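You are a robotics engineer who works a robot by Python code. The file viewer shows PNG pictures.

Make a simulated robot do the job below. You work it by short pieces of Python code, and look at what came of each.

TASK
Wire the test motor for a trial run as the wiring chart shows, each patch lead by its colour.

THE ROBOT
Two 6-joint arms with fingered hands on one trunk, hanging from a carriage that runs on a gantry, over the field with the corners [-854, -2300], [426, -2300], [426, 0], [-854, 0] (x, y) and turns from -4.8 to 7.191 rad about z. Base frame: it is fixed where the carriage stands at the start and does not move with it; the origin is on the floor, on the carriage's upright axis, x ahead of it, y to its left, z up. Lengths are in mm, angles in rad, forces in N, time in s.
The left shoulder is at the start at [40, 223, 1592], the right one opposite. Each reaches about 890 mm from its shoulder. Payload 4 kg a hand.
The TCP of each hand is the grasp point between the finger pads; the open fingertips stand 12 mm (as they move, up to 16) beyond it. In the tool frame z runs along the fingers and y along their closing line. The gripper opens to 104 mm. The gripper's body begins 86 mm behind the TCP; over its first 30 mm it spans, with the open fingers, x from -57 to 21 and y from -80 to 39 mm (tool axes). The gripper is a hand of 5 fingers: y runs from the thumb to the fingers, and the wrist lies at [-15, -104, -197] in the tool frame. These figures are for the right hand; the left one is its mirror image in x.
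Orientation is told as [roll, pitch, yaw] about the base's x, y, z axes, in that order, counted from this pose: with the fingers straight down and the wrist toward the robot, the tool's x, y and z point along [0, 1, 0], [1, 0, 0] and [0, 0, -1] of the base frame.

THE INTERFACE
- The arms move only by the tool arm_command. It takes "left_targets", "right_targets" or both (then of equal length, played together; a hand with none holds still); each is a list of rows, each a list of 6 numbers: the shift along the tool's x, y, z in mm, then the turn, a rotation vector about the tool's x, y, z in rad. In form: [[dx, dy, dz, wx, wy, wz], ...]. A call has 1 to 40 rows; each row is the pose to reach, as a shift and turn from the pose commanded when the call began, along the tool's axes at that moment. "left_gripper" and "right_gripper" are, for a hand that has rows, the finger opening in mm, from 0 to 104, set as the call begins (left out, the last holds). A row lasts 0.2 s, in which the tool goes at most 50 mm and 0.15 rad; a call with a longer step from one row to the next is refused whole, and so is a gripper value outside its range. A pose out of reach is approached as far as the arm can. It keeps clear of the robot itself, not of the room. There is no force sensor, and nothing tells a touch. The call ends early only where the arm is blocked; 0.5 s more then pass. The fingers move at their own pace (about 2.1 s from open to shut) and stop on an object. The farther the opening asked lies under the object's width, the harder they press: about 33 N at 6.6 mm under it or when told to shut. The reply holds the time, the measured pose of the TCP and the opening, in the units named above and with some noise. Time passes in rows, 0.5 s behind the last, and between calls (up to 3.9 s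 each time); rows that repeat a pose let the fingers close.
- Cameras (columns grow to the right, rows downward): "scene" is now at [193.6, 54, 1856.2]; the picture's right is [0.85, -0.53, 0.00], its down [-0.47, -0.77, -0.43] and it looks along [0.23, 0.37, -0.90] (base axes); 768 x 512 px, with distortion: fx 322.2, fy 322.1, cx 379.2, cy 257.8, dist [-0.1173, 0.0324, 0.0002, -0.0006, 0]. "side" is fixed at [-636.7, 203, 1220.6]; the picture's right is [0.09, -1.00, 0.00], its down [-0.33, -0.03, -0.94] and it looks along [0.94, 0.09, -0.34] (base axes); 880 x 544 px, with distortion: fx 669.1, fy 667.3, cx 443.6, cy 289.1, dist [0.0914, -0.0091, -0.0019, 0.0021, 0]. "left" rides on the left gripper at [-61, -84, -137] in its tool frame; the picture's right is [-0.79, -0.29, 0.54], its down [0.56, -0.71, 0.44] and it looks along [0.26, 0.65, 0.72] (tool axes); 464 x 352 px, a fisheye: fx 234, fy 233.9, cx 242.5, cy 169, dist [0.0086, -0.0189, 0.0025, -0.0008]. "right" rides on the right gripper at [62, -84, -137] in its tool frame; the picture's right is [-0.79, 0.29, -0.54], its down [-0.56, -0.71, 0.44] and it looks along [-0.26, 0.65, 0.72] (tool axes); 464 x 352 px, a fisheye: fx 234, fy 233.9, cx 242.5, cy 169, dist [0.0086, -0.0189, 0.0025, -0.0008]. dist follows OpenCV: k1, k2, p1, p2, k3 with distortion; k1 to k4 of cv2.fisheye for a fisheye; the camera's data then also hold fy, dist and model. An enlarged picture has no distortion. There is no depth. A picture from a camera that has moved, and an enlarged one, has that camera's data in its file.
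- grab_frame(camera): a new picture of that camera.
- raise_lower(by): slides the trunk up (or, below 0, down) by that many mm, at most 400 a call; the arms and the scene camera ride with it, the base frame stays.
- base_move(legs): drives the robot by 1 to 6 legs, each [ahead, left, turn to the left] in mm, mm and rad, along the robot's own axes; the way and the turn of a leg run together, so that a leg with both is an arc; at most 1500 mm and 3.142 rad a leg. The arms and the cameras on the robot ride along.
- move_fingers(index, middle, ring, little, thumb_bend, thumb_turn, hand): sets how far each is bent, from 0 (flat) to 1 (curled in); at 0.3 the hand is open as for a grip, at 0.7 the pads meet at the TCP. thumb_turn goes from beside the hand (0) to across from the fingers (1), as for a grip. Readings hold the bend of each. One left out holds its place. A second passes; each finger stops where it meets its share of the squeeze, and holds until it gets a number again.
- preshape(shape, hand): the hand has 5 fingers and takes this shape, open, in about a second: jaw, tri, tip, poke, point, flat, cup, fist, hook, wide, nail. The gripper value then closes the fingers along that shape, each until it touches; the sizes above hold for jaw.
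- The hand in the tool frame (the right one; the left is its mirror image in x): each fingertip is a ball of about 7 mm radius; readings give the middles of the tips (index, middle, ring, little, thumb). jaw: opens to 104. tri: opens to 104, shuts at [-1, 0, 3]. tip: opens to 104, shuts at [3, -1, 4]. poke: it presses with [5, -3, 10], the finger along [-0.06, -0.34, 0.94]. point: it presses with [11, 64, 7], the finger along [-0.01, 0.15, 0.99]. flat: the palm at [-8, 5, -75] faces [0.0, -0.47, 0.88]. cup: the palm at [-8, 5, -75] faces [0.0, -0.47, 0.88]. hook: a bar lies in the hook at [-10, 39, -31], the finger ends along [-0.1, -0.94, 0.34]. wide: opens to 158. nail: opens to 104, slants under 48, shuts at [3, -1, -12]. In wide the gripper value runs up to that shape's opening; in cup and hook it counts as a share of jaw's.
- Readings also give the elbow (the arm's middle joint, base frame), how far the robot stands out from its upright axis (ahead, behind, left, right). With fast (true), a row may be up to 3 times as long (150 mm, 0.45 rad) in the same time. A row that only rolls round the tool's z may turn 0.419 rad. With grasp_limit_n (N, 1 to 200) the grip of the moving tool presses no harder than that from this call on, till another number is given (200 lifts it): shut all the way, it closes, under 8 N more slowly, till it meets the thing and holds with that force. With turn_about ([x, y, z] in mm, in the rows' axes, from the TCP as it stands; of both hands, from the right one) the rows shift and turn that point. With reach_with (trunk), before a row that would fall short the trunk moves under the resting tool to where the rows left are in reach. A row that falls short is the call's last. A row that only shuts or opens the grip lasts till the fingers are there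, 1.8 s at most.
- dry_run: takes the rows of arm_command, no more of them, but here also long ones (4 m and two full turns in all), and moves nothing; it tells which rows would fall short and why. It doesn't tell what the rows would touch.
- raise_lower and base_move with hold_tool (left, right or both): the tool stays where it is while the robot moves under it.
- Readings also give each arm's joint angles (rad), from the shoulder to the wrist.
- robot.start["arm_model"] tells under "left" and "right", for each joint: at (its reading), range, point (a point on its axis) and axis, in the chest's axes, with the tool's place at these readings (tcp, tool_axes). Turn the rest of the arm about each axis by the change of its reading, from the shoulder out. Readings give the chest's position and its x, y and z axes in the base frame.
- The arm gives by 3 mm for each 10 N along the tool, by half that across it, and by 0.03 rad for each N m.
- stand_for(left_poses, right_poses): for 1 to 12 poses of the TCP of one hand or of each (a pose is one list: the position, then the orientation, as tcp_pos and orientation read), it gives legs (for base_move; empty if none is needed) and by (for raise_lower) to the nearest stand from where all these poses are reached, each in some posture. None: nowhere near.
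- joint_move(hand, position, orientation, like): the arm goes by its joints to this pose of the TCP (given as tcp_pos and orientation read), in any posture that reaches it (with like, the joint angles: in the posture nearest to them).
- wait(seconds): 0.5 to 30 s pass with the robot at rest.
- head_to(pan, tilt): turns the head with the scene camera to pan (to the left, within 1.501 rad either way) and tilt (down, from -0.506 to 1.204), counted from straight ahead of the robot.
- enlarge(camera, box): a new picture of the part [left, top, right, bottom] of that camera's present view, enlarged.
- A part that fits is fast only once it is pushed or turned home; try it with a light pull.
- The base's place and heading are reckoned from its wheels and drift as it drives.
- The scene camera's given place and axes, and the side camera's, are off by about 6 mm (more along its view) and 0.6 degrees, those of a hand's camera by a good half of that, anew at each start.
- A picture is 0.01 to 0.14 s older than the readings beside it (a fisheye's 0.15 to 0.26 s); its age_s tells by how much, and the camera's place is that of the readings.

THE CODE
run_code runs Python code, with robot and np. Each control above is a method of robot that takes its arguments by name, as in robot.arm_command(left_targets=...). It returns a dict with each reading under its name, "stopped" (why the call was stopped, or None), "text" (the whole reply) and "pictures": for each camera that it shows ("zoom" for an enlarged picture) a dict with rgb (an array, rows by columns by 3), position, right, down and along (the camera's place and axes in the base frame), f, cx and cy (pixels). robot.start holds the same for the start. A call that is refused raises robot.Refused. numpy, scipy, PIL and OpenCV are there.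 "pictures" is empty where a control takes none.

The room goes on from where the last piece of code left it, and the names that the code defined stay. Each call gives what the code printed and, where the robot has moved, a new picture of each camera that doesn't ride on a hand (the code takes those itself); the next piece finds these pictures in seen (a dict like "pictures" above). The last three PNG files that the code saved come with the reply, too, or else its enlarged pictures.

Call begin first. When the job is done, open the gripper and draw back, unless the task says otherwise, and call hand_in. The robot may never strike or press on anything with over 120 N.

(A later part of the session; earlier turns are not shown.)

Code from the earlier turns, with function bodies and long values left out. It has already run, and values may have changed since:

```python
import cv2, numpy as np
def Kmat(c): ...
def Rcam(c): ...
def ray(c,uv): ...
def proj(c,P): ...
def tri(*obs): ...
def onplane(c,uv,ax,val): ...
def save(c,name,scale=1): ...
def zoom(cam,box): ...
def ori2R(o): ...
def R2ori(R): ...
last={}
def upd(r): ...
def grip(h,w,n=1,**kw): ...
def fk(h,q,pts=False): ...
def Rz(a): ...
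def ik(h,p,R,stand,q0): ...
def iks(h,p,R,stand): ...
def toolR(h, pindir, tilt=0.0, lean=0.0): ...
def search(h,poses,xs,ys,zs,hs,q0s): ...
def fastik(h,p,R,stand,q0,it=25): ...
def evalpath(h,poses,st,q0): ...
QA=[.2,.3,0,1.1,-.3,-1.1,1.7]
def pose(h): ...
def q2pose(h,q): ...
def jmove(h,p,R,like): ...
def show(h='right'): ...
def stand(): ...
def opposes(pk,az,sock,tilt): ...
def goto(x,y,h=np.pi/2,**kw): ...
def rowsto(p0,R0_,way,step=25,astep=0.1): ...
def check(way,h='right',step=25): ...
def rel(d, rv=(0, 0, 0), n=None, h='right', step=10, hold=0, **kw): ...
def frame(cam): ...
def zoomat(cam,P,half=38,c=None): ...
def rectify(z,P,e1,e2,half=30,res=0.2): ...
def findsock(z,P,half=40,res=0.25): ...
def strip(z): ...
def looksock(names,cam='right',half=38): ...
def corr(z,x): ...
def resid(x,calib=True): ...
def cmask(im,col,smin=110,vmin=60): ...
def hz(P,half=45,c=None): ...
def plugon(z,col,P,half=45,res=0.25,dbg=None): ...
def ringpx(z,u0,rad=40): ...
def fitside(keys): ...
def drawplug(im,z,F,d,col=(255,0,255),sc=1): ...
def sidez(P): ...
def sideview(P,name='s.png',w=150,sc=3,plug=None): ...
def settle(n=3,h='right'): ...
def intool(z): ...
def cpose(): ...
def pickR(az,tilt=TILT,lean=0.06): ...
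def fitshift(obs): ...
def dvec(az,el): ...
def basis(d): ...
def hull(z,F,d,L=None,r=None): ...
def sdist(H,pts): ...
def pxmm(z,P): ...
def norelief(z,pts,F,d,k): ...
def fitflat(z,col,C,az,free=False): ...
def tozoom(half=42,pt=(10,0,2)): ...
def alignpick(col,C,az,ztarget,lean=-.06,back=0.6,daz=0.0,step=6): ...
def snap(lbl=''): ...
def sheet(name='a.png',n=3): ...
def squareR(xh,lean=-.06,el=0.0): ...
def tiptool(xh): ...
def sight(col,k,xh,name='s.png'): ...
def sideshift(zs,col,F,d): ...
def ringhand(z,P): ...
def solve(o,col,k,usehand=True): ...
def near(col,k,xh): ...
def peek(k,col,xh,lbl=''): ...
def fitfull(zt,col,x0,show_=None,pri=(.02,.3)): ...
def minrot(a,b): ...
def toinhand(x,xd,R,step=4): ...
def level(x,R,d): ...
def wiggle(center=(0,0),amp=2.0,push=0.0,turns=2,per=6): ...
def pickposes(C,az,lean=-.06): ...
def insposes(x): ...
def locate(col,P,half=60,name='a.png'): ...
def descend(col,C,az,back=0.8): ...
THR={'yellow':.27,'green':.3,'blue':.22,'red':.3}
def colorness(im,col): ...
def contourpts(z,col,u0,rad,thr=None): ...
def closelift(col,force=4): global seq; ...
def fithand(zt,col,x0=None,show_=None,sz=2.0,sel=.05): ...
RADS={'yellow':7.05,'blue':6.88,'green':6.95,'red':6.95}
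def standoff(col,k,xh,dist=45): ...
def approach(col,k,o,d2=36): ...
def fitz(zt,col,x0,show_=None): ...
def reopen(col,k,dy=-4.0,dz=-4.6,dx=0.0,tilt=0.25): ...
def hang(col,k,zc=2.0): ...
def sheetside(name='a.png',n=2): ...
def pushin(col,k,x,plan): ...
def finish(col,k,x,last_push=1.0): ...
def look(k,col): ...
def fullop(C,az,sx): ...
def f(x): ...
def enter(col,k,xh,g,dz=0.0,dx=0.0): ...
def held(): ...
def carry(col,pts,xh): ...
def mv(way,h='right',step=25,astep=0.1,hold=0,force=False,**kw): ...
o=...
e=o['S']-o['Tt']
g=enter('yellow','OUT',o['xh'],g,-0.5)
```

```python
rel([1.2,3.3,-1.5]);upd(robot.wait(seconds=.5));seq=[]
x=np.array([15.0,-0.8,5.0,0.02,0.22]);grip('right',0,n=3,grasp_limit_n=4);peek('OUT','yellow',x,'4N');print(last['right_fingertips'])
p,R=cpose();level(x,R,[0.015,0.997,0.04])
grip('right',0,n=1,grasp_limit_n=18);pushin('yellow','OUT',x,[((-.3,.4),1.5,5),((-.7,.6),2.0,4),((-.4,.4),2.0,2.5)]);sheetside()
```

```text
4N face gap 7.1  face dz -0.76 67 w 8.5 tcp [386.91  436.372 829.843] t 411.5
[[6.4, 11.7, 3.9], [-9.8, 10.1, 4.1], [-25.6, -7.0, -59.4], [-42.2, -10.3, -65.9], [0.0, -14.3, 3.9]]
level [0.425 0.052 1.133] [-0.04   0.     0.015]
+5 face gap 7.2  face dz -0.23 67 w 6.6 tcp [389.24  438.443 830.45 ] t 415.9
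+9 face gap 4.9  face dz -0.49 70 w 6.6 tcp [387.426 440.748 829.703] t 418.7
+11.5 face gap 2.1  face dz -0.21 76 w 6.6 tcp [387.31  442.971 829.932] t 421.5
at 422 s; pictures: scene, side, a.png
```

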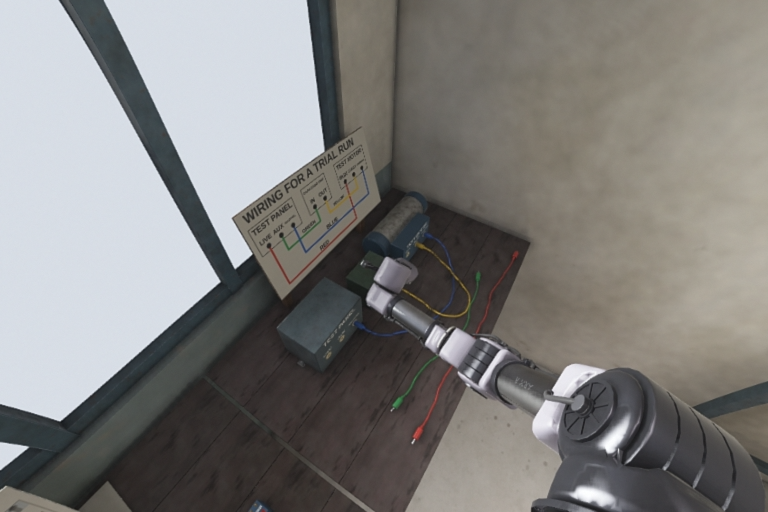

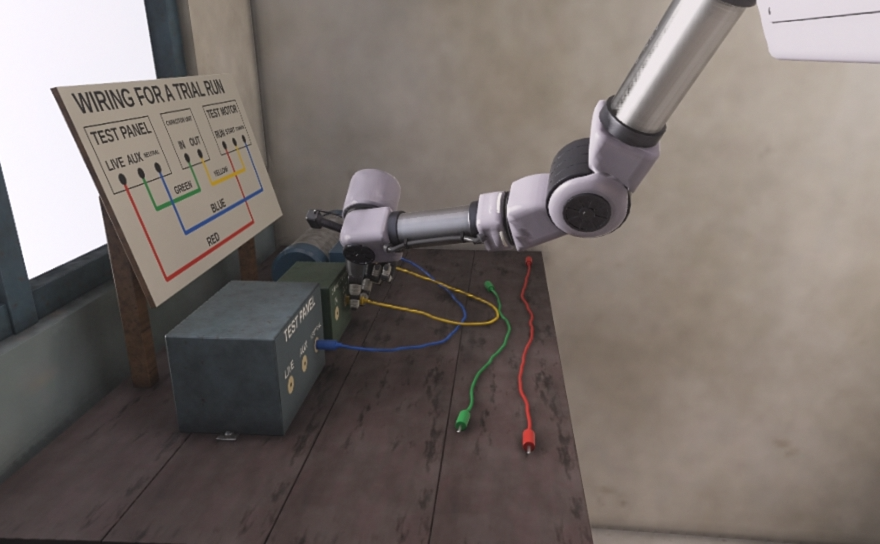

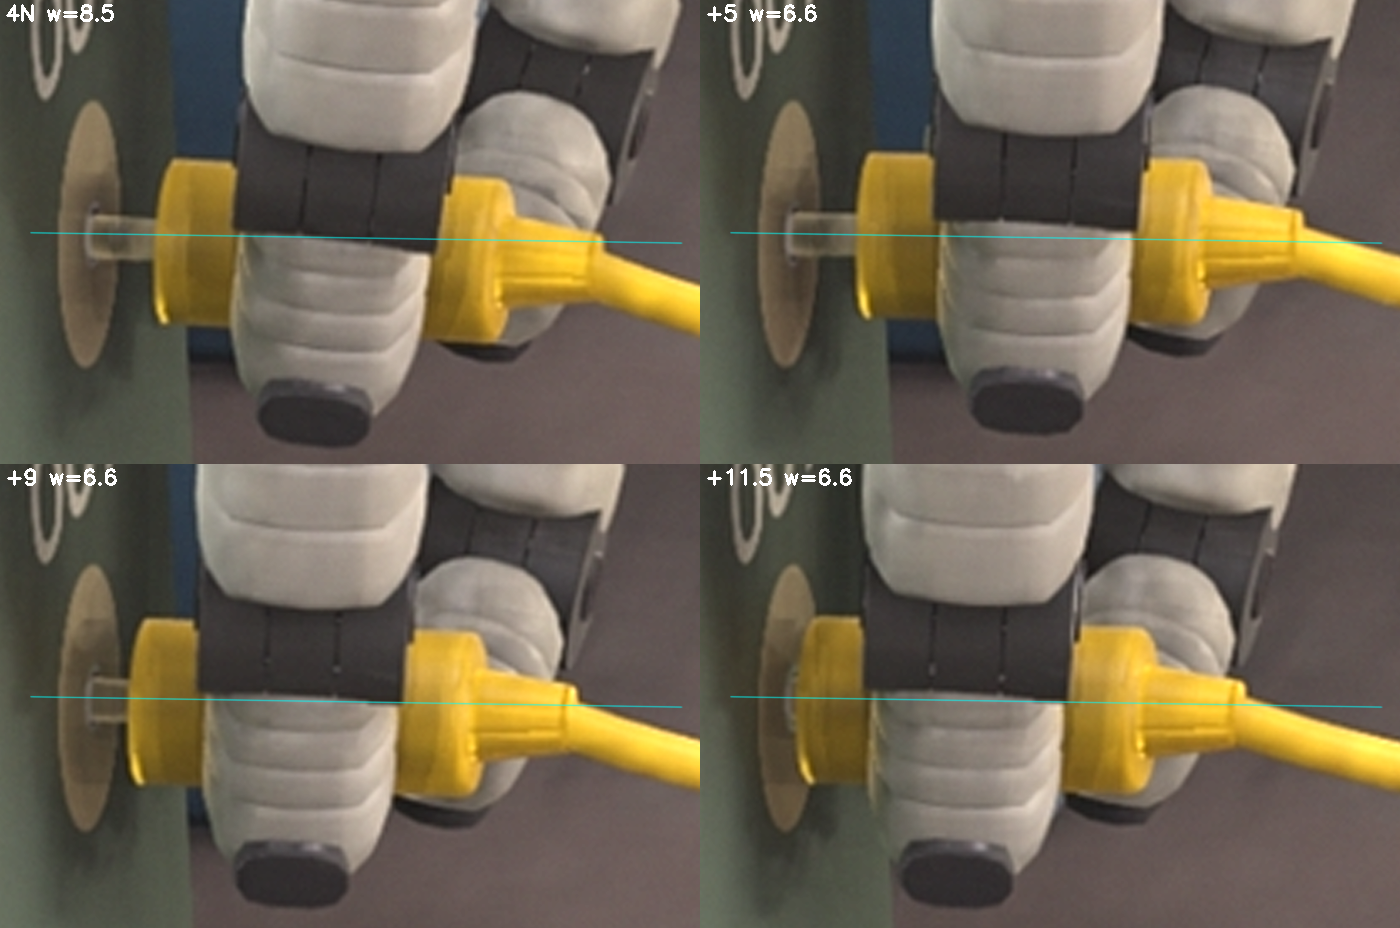

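```python
def pushin(col,k,x,plan):
    tot=0
    for c,amp,pu in plan:
        wiggle(c,amp,pu,turns=1 if amp<1.4 else 2);tot+=pu;g,dz=peek(k,col,x,'+%g'%tot)
        if g<0.6: break
    return g
seq=[];g=pushin('yellow','OUT',x,[((-.3,.3),2.0,2),((-.2,.2),2.0,1.2),((0,0),2.0,1)]);sheetside('b.png')
if g<0.6: finish('yellow','OUT',x,last_push=0.5)
```

```text
+2 face gap -0.1  face dz -0.11 80 w 7.3 tcp [388.007 443.529 829.778] t 424.3
last face gap -0.2  face dz -0.13 77 w 7.3 tcp [387.943 443.782 829.888] t 425.9
pull face gap -0.1  face dz 0.20 79 w 7.4 tcp [385.782 442.959 832.673] t 428.5
OUT yellow gap -0.10 dz 0.07 tilt -0.001 188
at 433 s; pictures: scene, side, b.png, a.png
```

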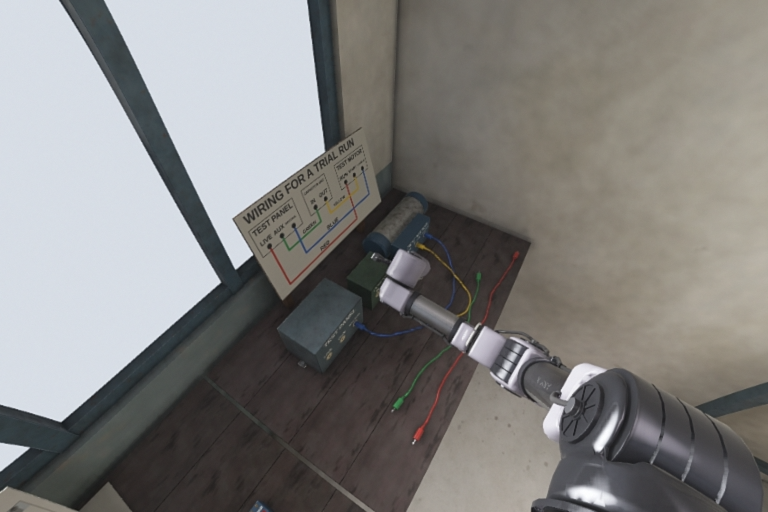

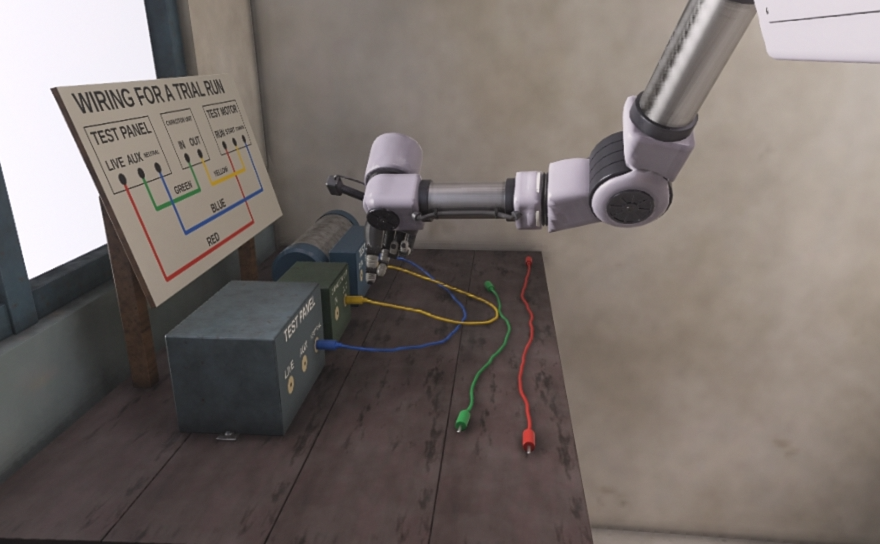

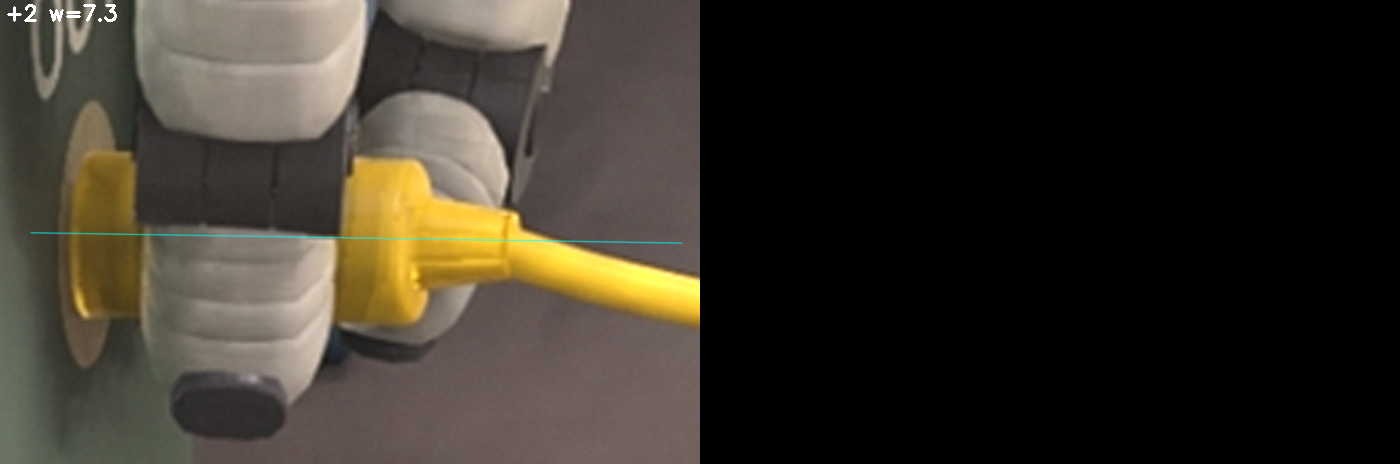

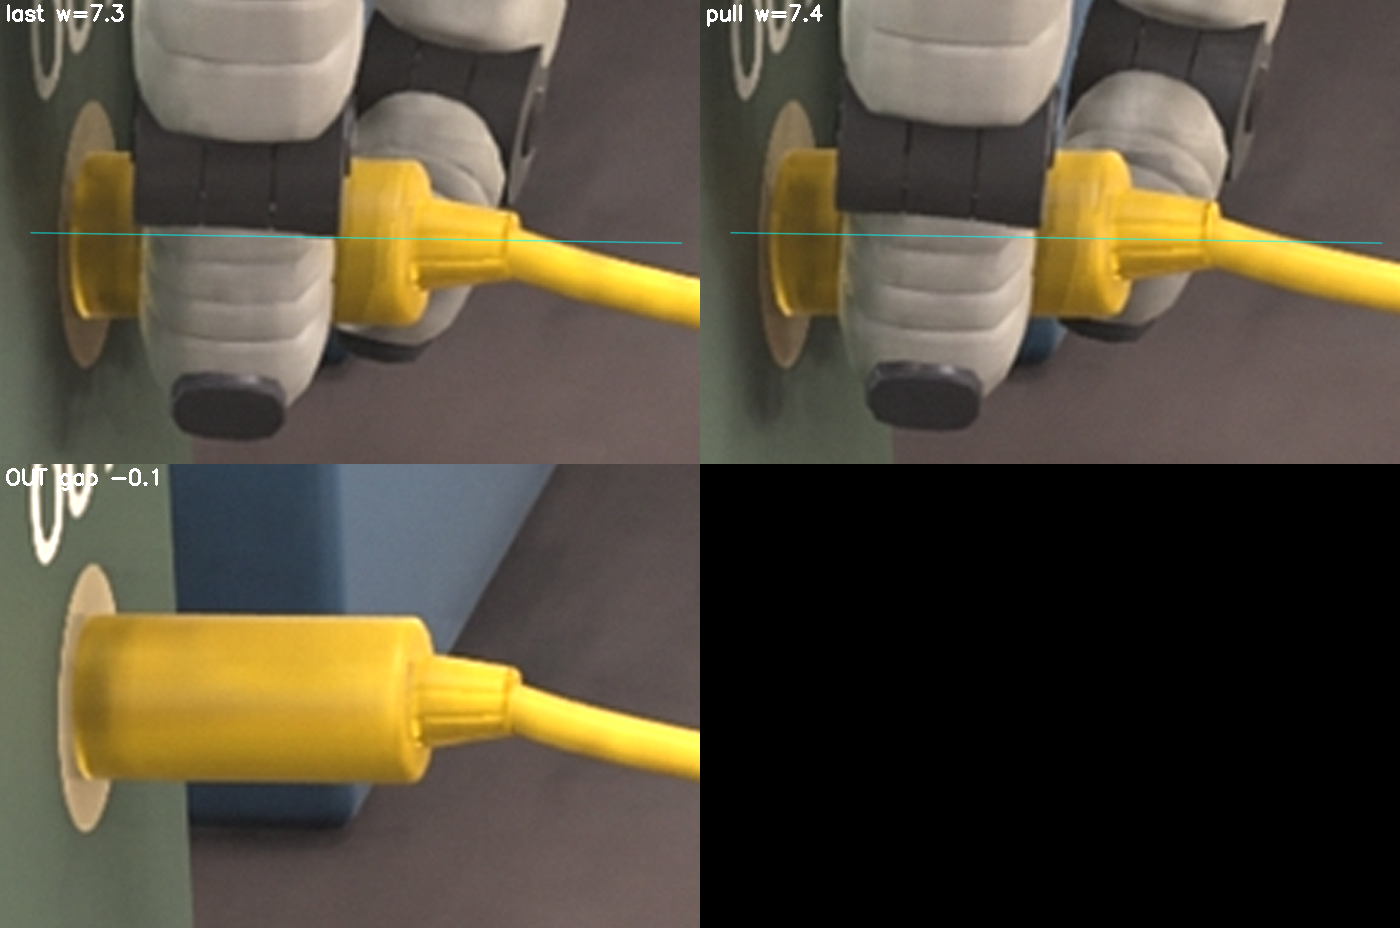

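```python
for st_ in ([-330,-60,1358,1.566],[-380,-80,1358,1.566],[-300,-60,1358,1.566]): print(st_,evalpath('right',fullop([88,247],3.0,147),st_,QA)[0],evalpath('right',fullop([55,168],3.1,87),st_,QA)[0])
mv([([300,330,910],toolR('right',2.0,0.25))]);goto(-380,-80);show()
mv([([125,265,865],toolR('right',2.8,0.15))],hold=1);upd(robot.wait(seconds=.5))
RAD=RADS['green'];C,az=locate('green',[88,247]);az=az%(2*np.pi)
z=hz(C,45);print(fitflat(z,'green',C,az,True))
```

```text
[-330, -60, 1358, 1.566] 0.41011287379185235 0.25873214161913327
[-380, -80, 1358, 1.566] 0.35456686834453166 0.17412880657929117
[-300, -60, 1358, 1.566] 0.47213791746529943 0.28772268754488606
right [145.2, 295.0, 908.0] [0.25, -0.002, 0.429] w 27.4 q [-0.456, 0.805, 0.0, 1.967, 0.044, -1.15, 1.709] st [-376.2    -79.5   1357.9      1.565] t 435.8
green [ 89.317 246.884   3.012] 0.94
(array([ 89.261, 246.857,   3.012,  27.538,   6.885]), 0.96)
at 439 s; pictures: scene, side, a.png
```

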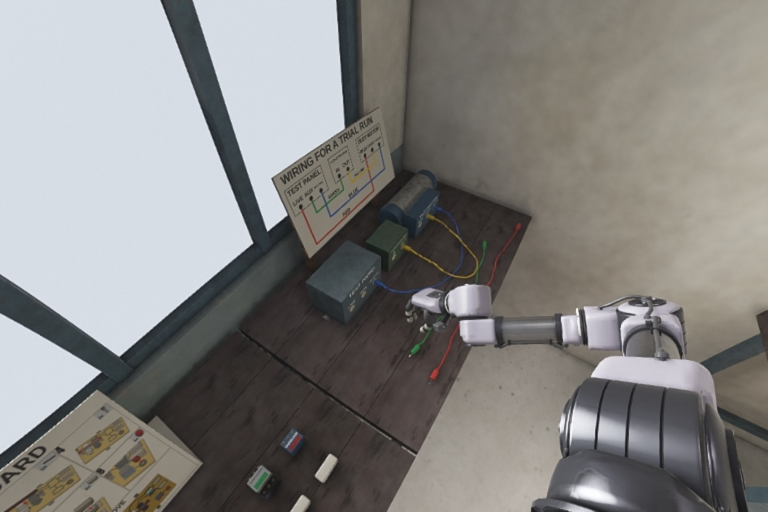

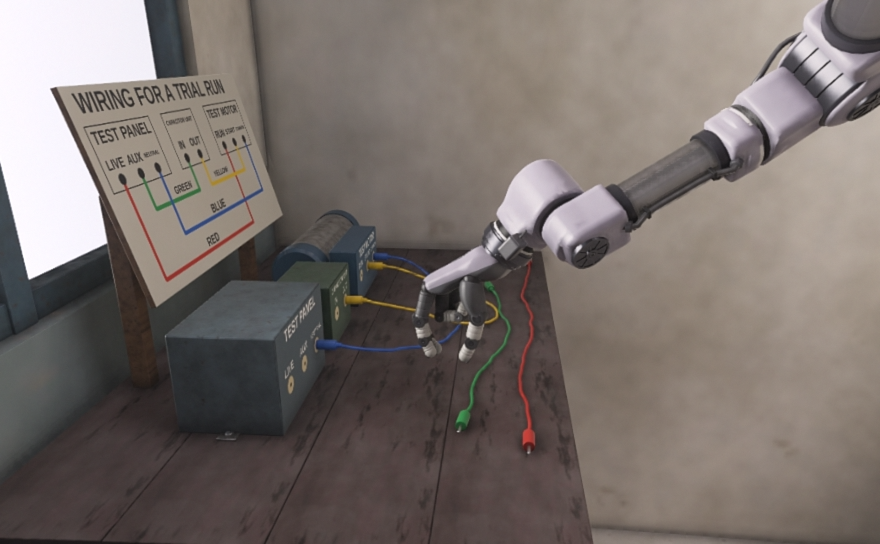

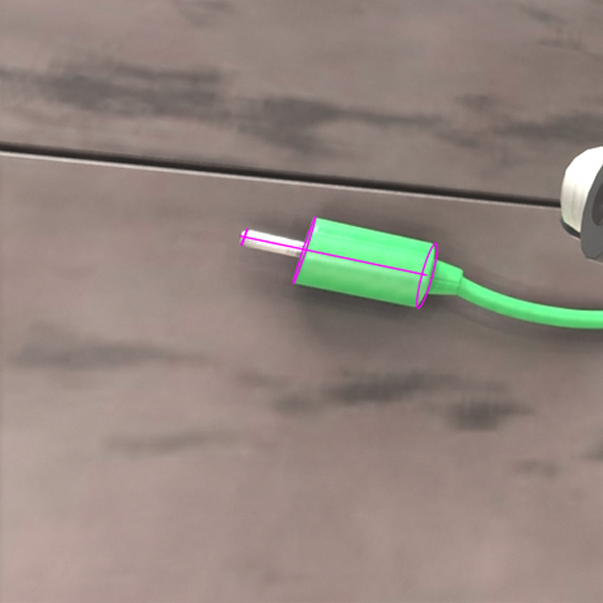

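```python
import inspect
print(C,az,RAD)
show()
```

```text
[ 89.317 246.884 790.   ] 3.012469395629142 6.95
right [127.0, 265.4, 865.5] [0.148, 0.0, 1.23] w 27.4 q [-0.679, 1.004, 0.0, 1.873, 0.307, -0.524, 1.066] st [-376.4    -79.6   1357.9      1.565] t 438.7
at 439 s; pictures: none, as the robot has not moved
```

```python
a=frame('side');save(a['rgb'] if isinstance(a,dict) else a,'a.png')
b=frame('scene');save(b['rgb'] if isinstance(b,dict) else b,'b.png')
c=frame('right');save(c['rgb'] if isinstance(c,dict) else c,'c.png')
```

```text
at 439 s; pictures: a.png, b.png, c.png
```

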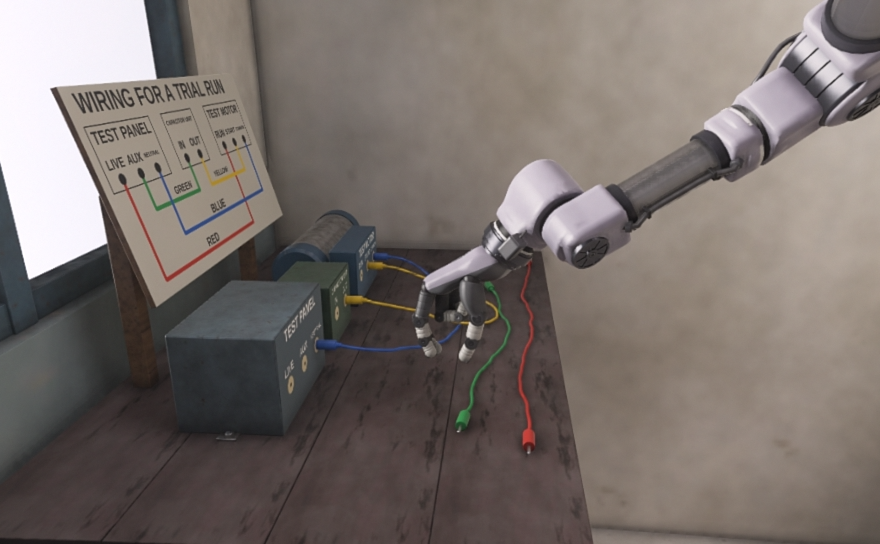

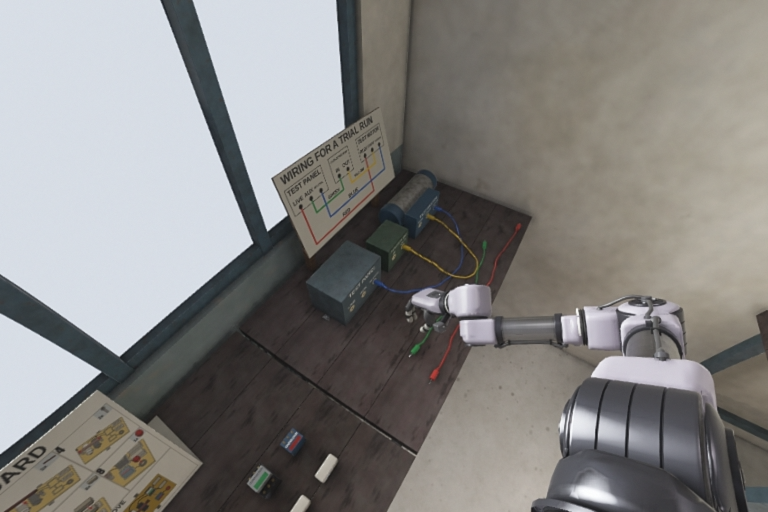

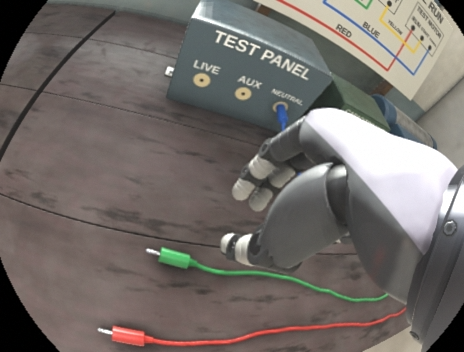

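```python
RADS['green']=6.88;RAD=6.88;col='green'
print(np.array(last['right_fingertips']))
az%=2*np.pi
grip('right',26)
way=[([C[0],C[1],835],pickR(az,lean=-.06)),([C[0],C[1],808],pickR(az,lean=-.06))]
print(check(way))
mv(way,step=15,astep=.09,hold=1);upd(robot.wait(seconds=.5))
C,az=descend(col,C,az,back=1.0);print(C,az)
```

```text
[[  6.7  20.5   3.2]
 [-10.3  21.7   4.2]
 [-26.4  -6.1 -55. ]
 [-42.3 -10.5 -62.7]
 [  0.1 -23.    2.9]]
(np.float64(0.47786111342306503), array([-0.674,  0.944,  0.   ,  1.873,  0.301, -0.5  ,  0.946]))
plug [ 90.523 246.165   3.008] 0.68 move [ 5.    -1.607 -8.547]
plug [ 90.394 245.357   3.003] 0.78 move [-0.557  0.021 -6.427]
tcp [ 93.372 244.511 793.498] plug centre: along 2.5 across -0.5 0.88
[ 91.    245.358 790.   ] 3.004048009072545
at 445 s; pictures: scene, side, b.png, s.png
```

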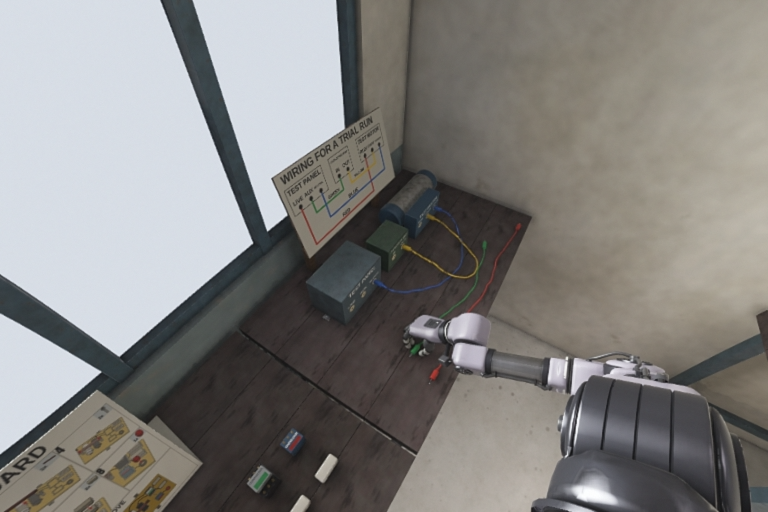

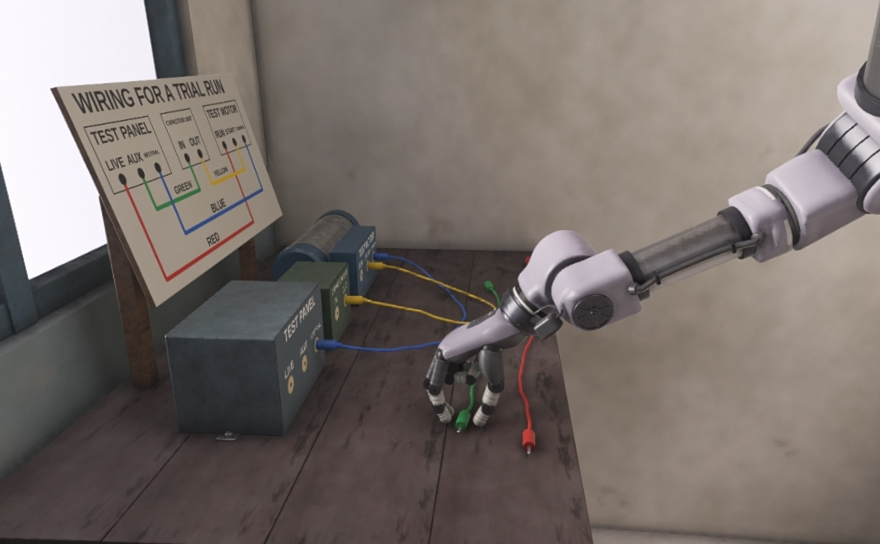

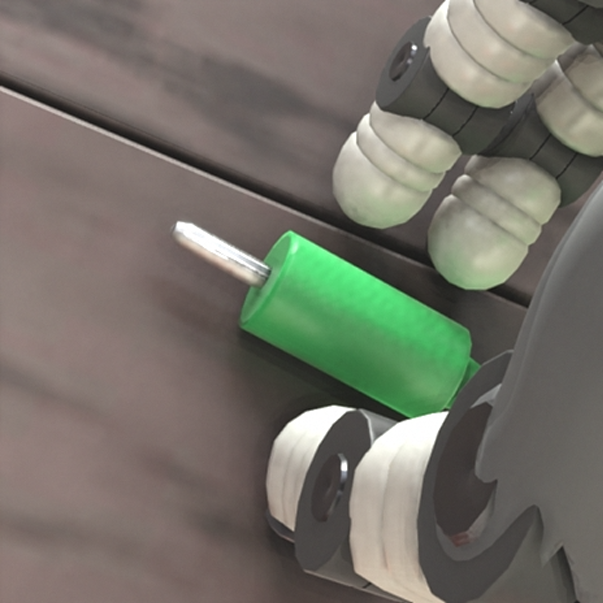

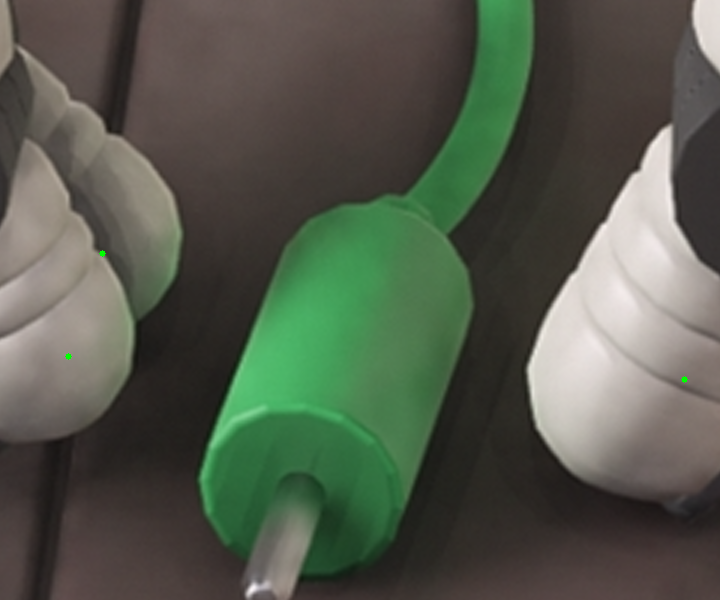

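```python
d=dvec(az,0);rel(d*1.5+[0,0,-.8],n=1);upd(robot.wait(seconds=.5));print(cpose()[0])
xh=closelift(col);print(held());sheet(n=2)
```

```text
[ 91.789 245.067 793.068]
(array([14.573, -1.796,  3.725,  0.004,  0.039]), 272) 7.1
[14.341 -1.482  4.619  0.007  0.051] 278 7.1 [  5.8  10.7   4.7 -10.   10.4   3.3  -0.2 -15.3   2.3] [ 91.901 244.687 801.784]
25.85
at 450 s; pictures: scene, side, b.png, a.png
```

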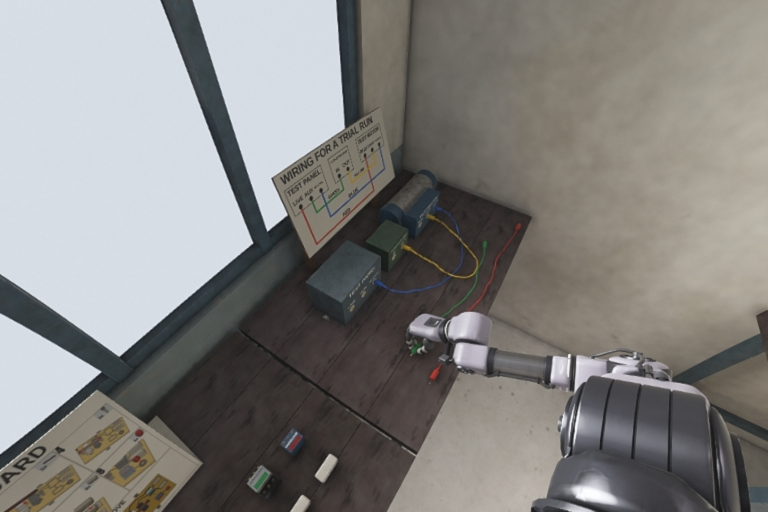

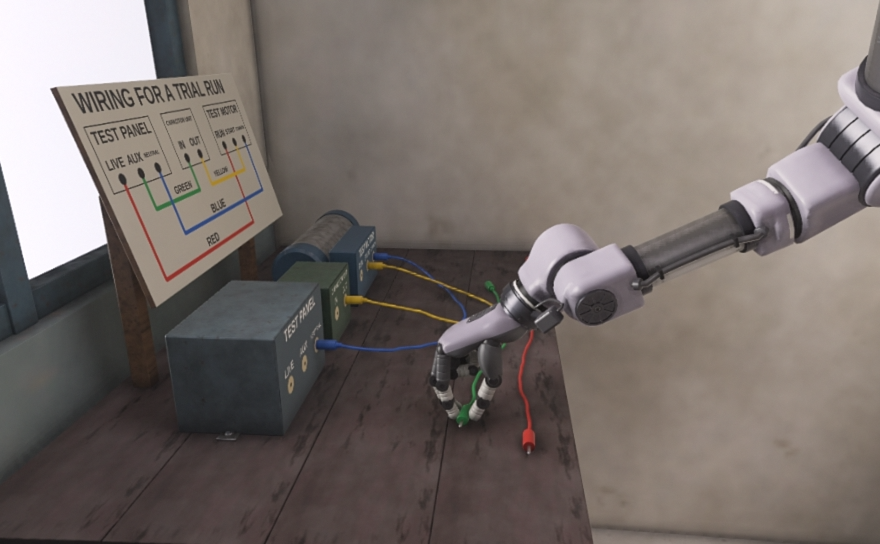

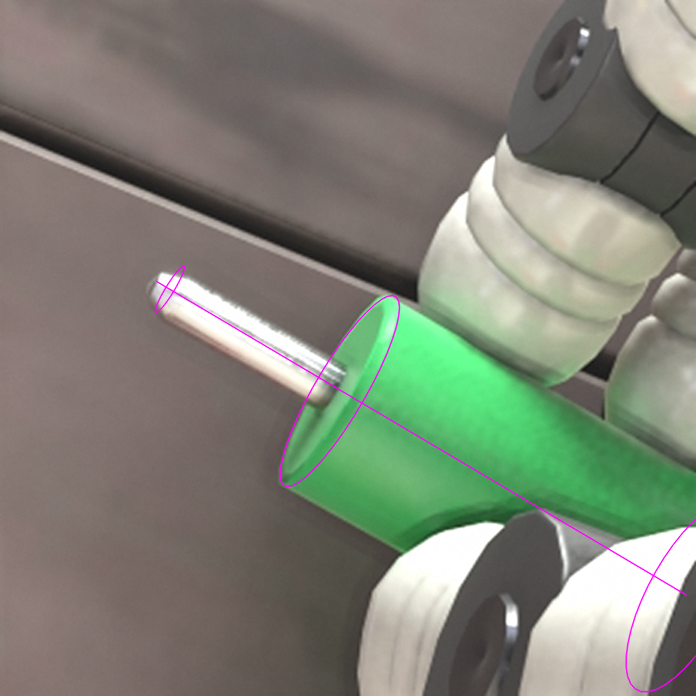

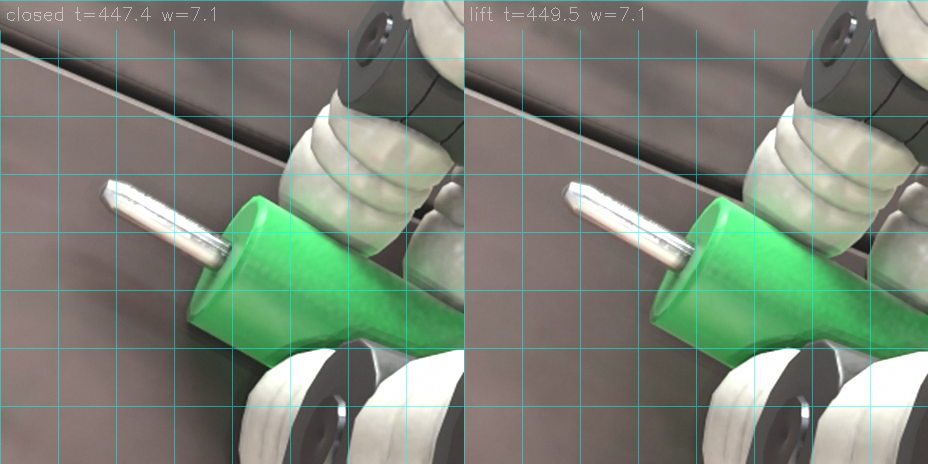

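```python
k='AUX';seq=[]
xh=carry(col,[([100,275,812],2.6),([118,310,820],2.15),([135,345,825],1.8),([146,372,828],np.pi/2)],xh)
sheet(n=4)
```

```text
[14.433 -1.429  4.874  0.007  0.08 ] 317 25.8
[14.377 -1.11   5.579  0.014  0.11 ] 323 25.8
[14.098 -0.675  6.497  0.014  0.112] 323 25.8
[13.662  0.014  7.738  0.015  0.114] 302 25.8
at 455 s; pictures: scene, side, a.png
```

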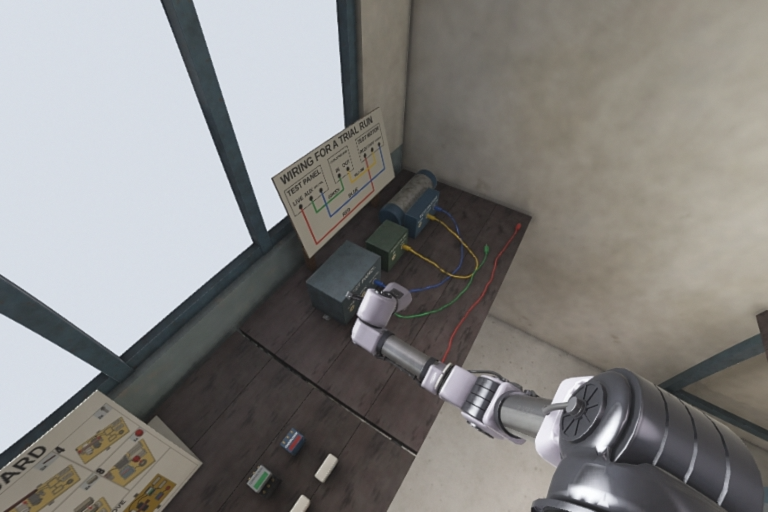

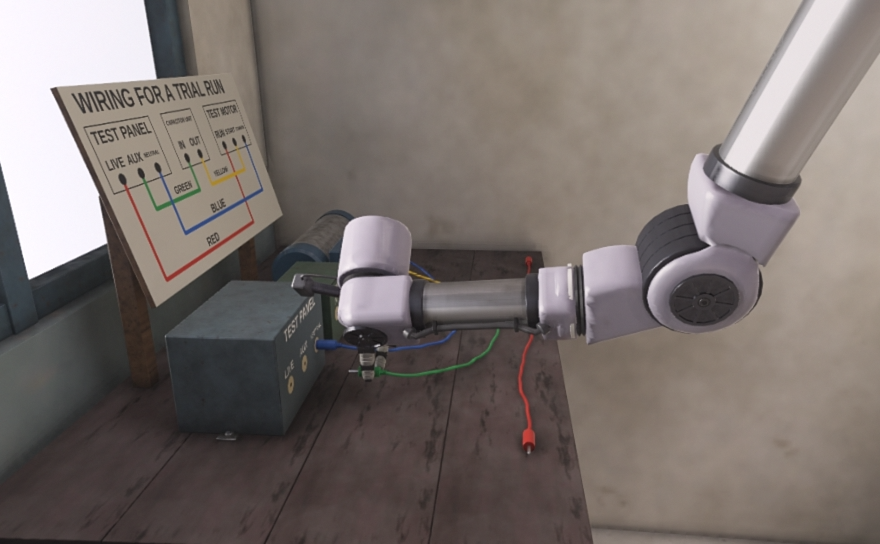

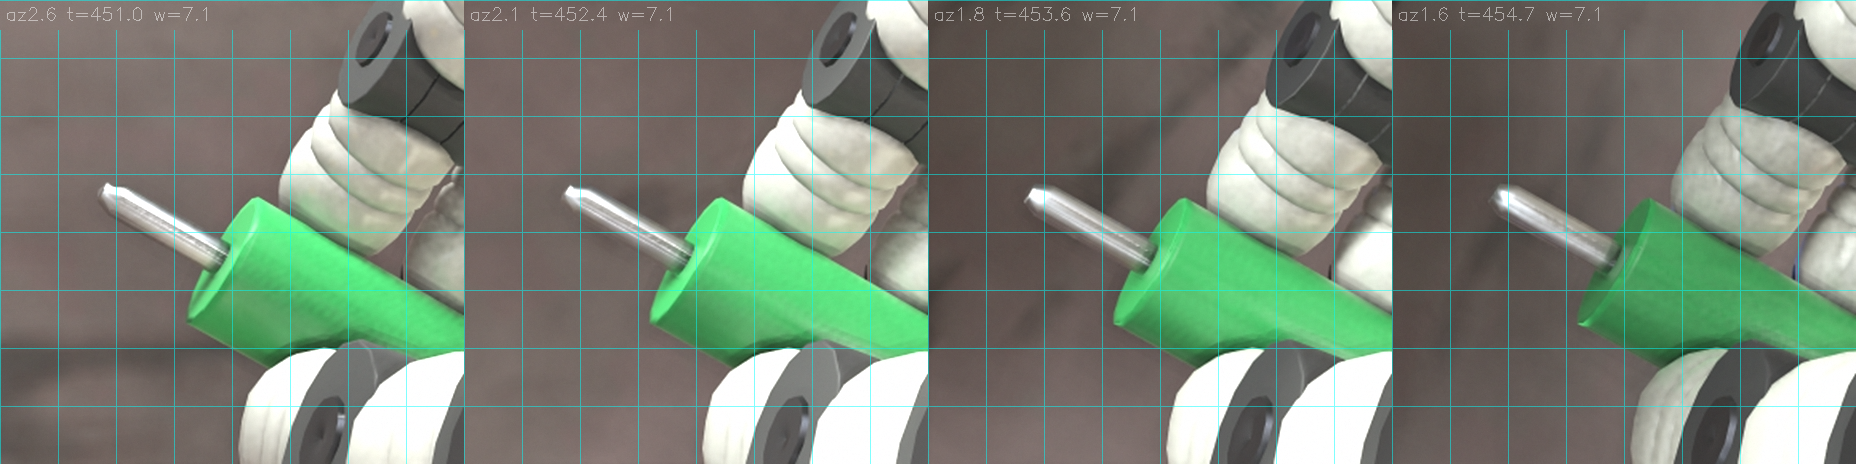

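```python
xh,n=fithand(snap(),col);print(xh,n)
o=standoff(col,k,xh,42);print({a:(b if not isinstance(b,dict) else '') for a,b in o.items() if a in ('S','Tt','xh')})
```

```text
[13.642  0.022  7.763  0.013  0.113] 305
in hand [13.534  0.244  8.207  0.017  0.122] 302 w 7.1 tip [148.951 416.222 829.846] dir [ 0.004  1.    -0.011] t 456.2
side shift [-0.516 -1.396] 74 tip [147.692 416.384 831.937] [0.1, 0.1] side dz -0.51 gap 43.36
sock [146.182 459.447 833.136] [0.3, 0.3] area ratio 0.99 S-T [-1.51  43.063  1.199]
{'xh': array([13.534,  0.244,  8.207,  0.017,  0.122]), 'Tt': array([147.692, 416.384, 831.937]), 'S': array([146.182, 459.447, 833.136])}
at 456 s; pictures: scene, side, s.png, b.png
```

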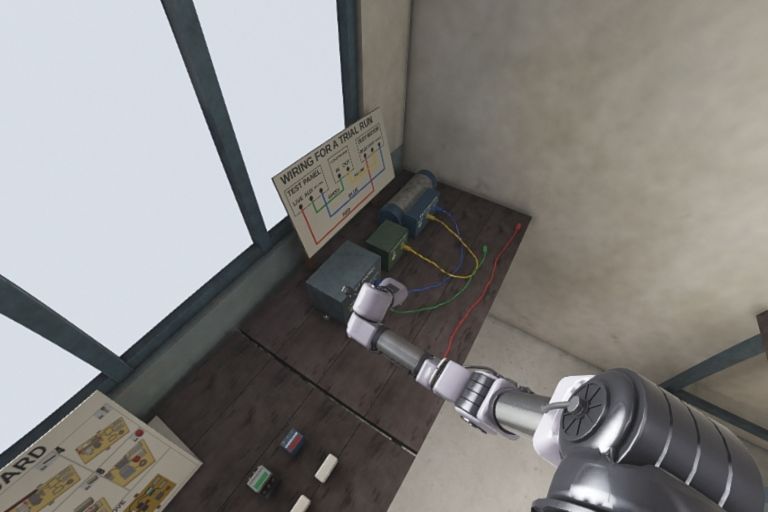

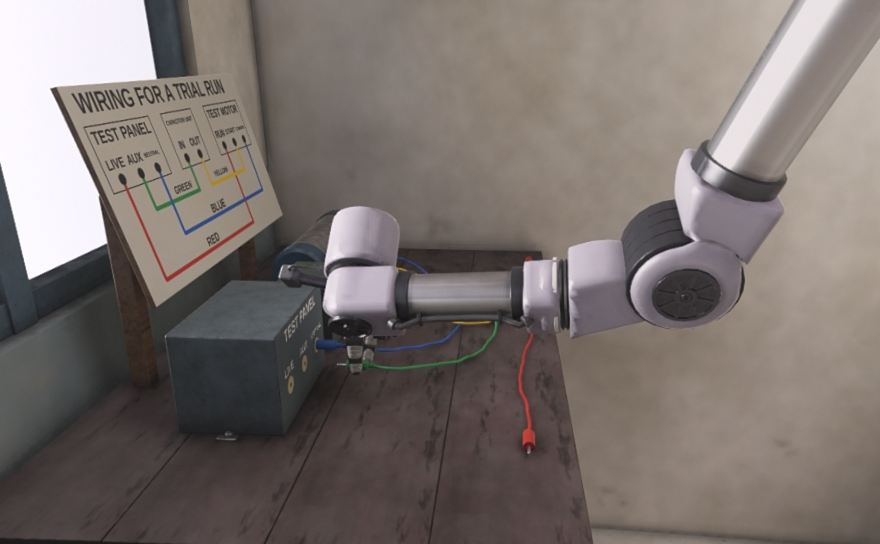

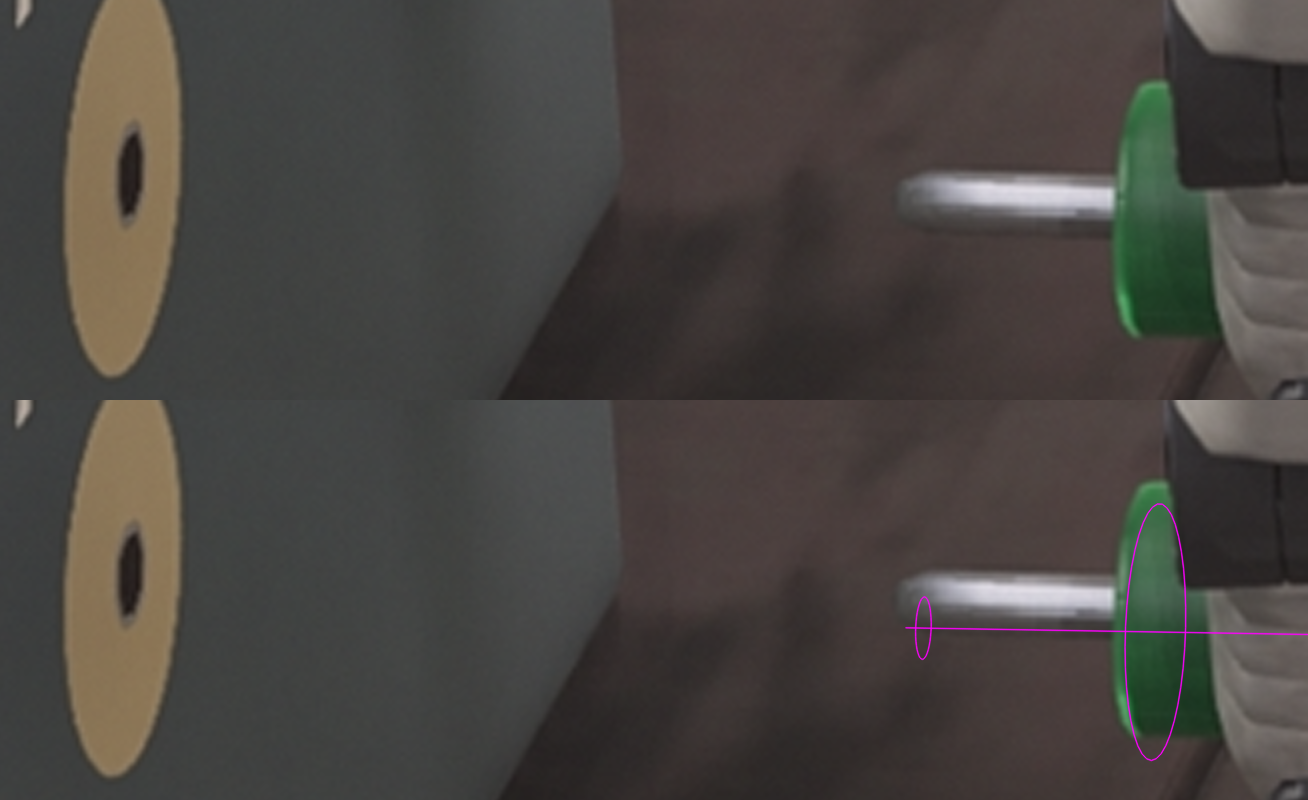

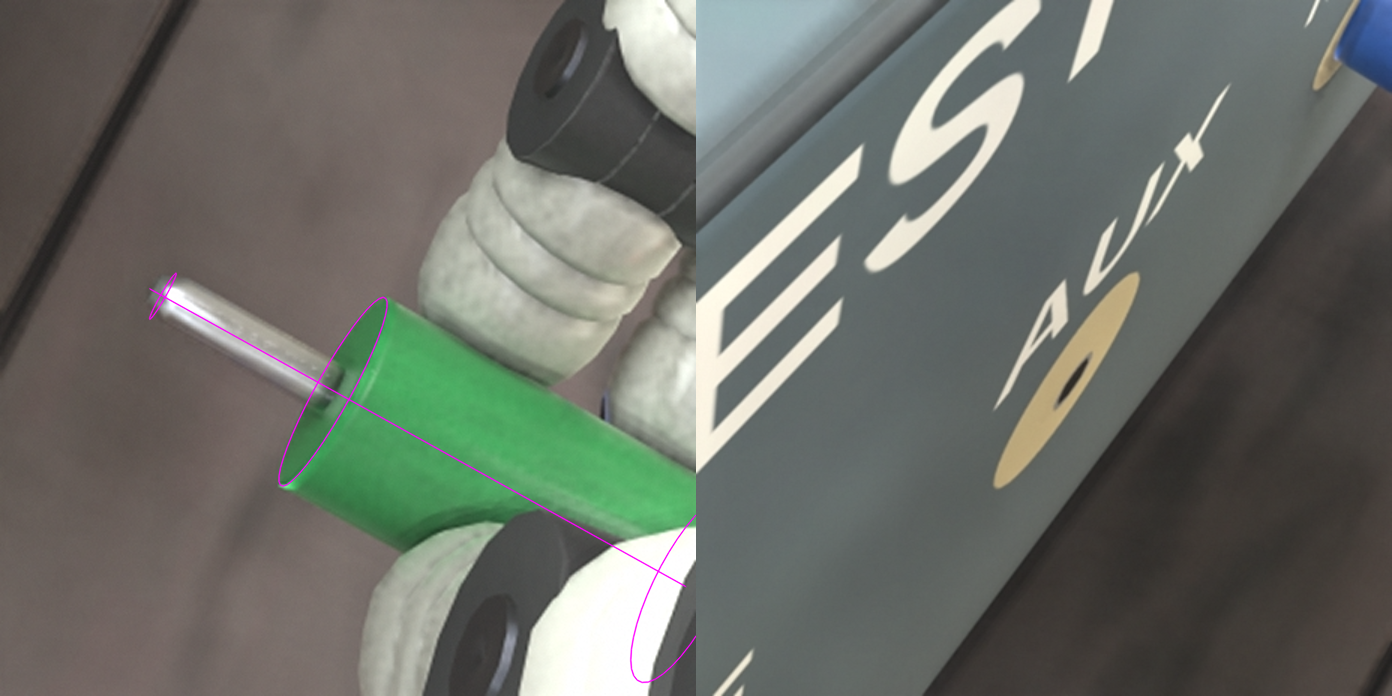

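```python
e=o['S']-o['Tt'];rel([e[0],e[1]-2.8,e[2]],step=8);seq=[];g,dz=peek(k,col,o['xh'],'near');sheet(n=1)
```

```text
near face gap 14.4  face dz 0.83 76 w 7.1 tcp [145.849 429.501 838.917] t 457.7
at 458 s; pictures: scene, side, a.png
```

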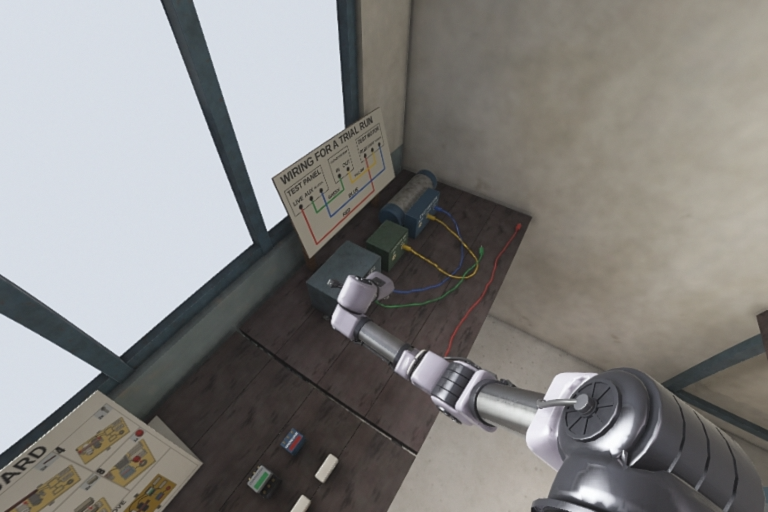

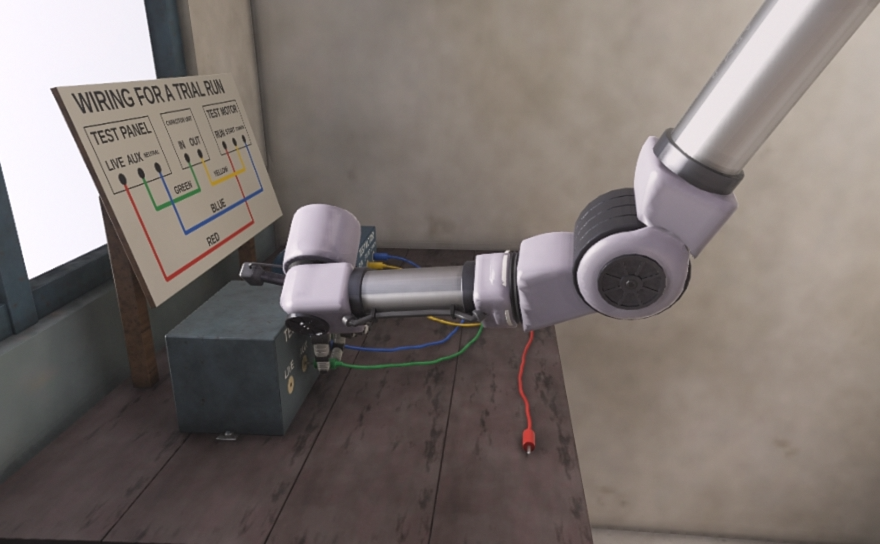

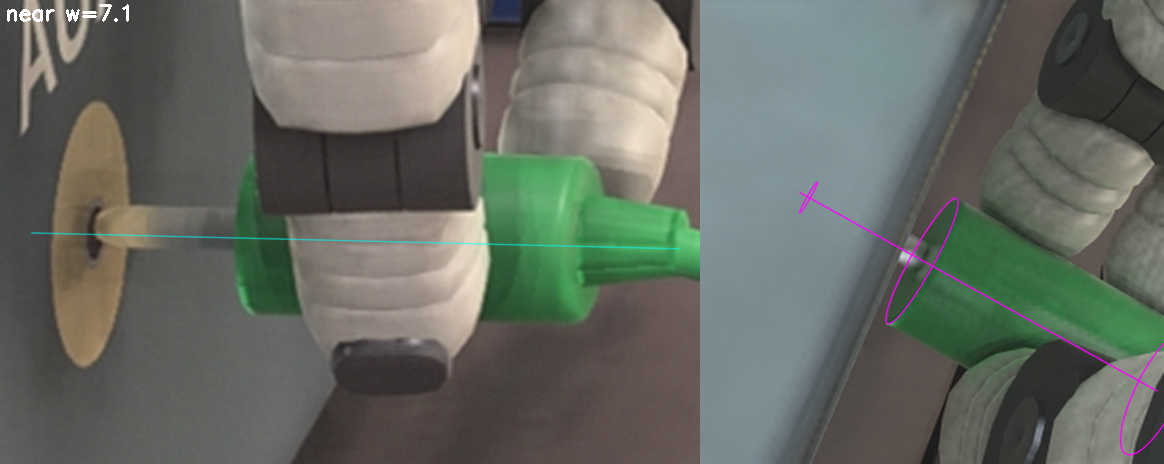

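```python
g=enter(col,k,o['xh'],g,-0.6)
```

```text
in face gap 12.8  face dz -0.95 66 w 7.2 tcp [147.776 431.384 835.514] t 458.8
wig face gap 11.3  face dz 0.41 56 w 8.6 tcp [148.403 432.553 837.539] t 460.5
wig face gap 10.0  face dz 0.22 57 w 8.6 tcp [146.465 436.179 837.586] t 462.2
at 462 s; pictures: scene, side, a.png
```

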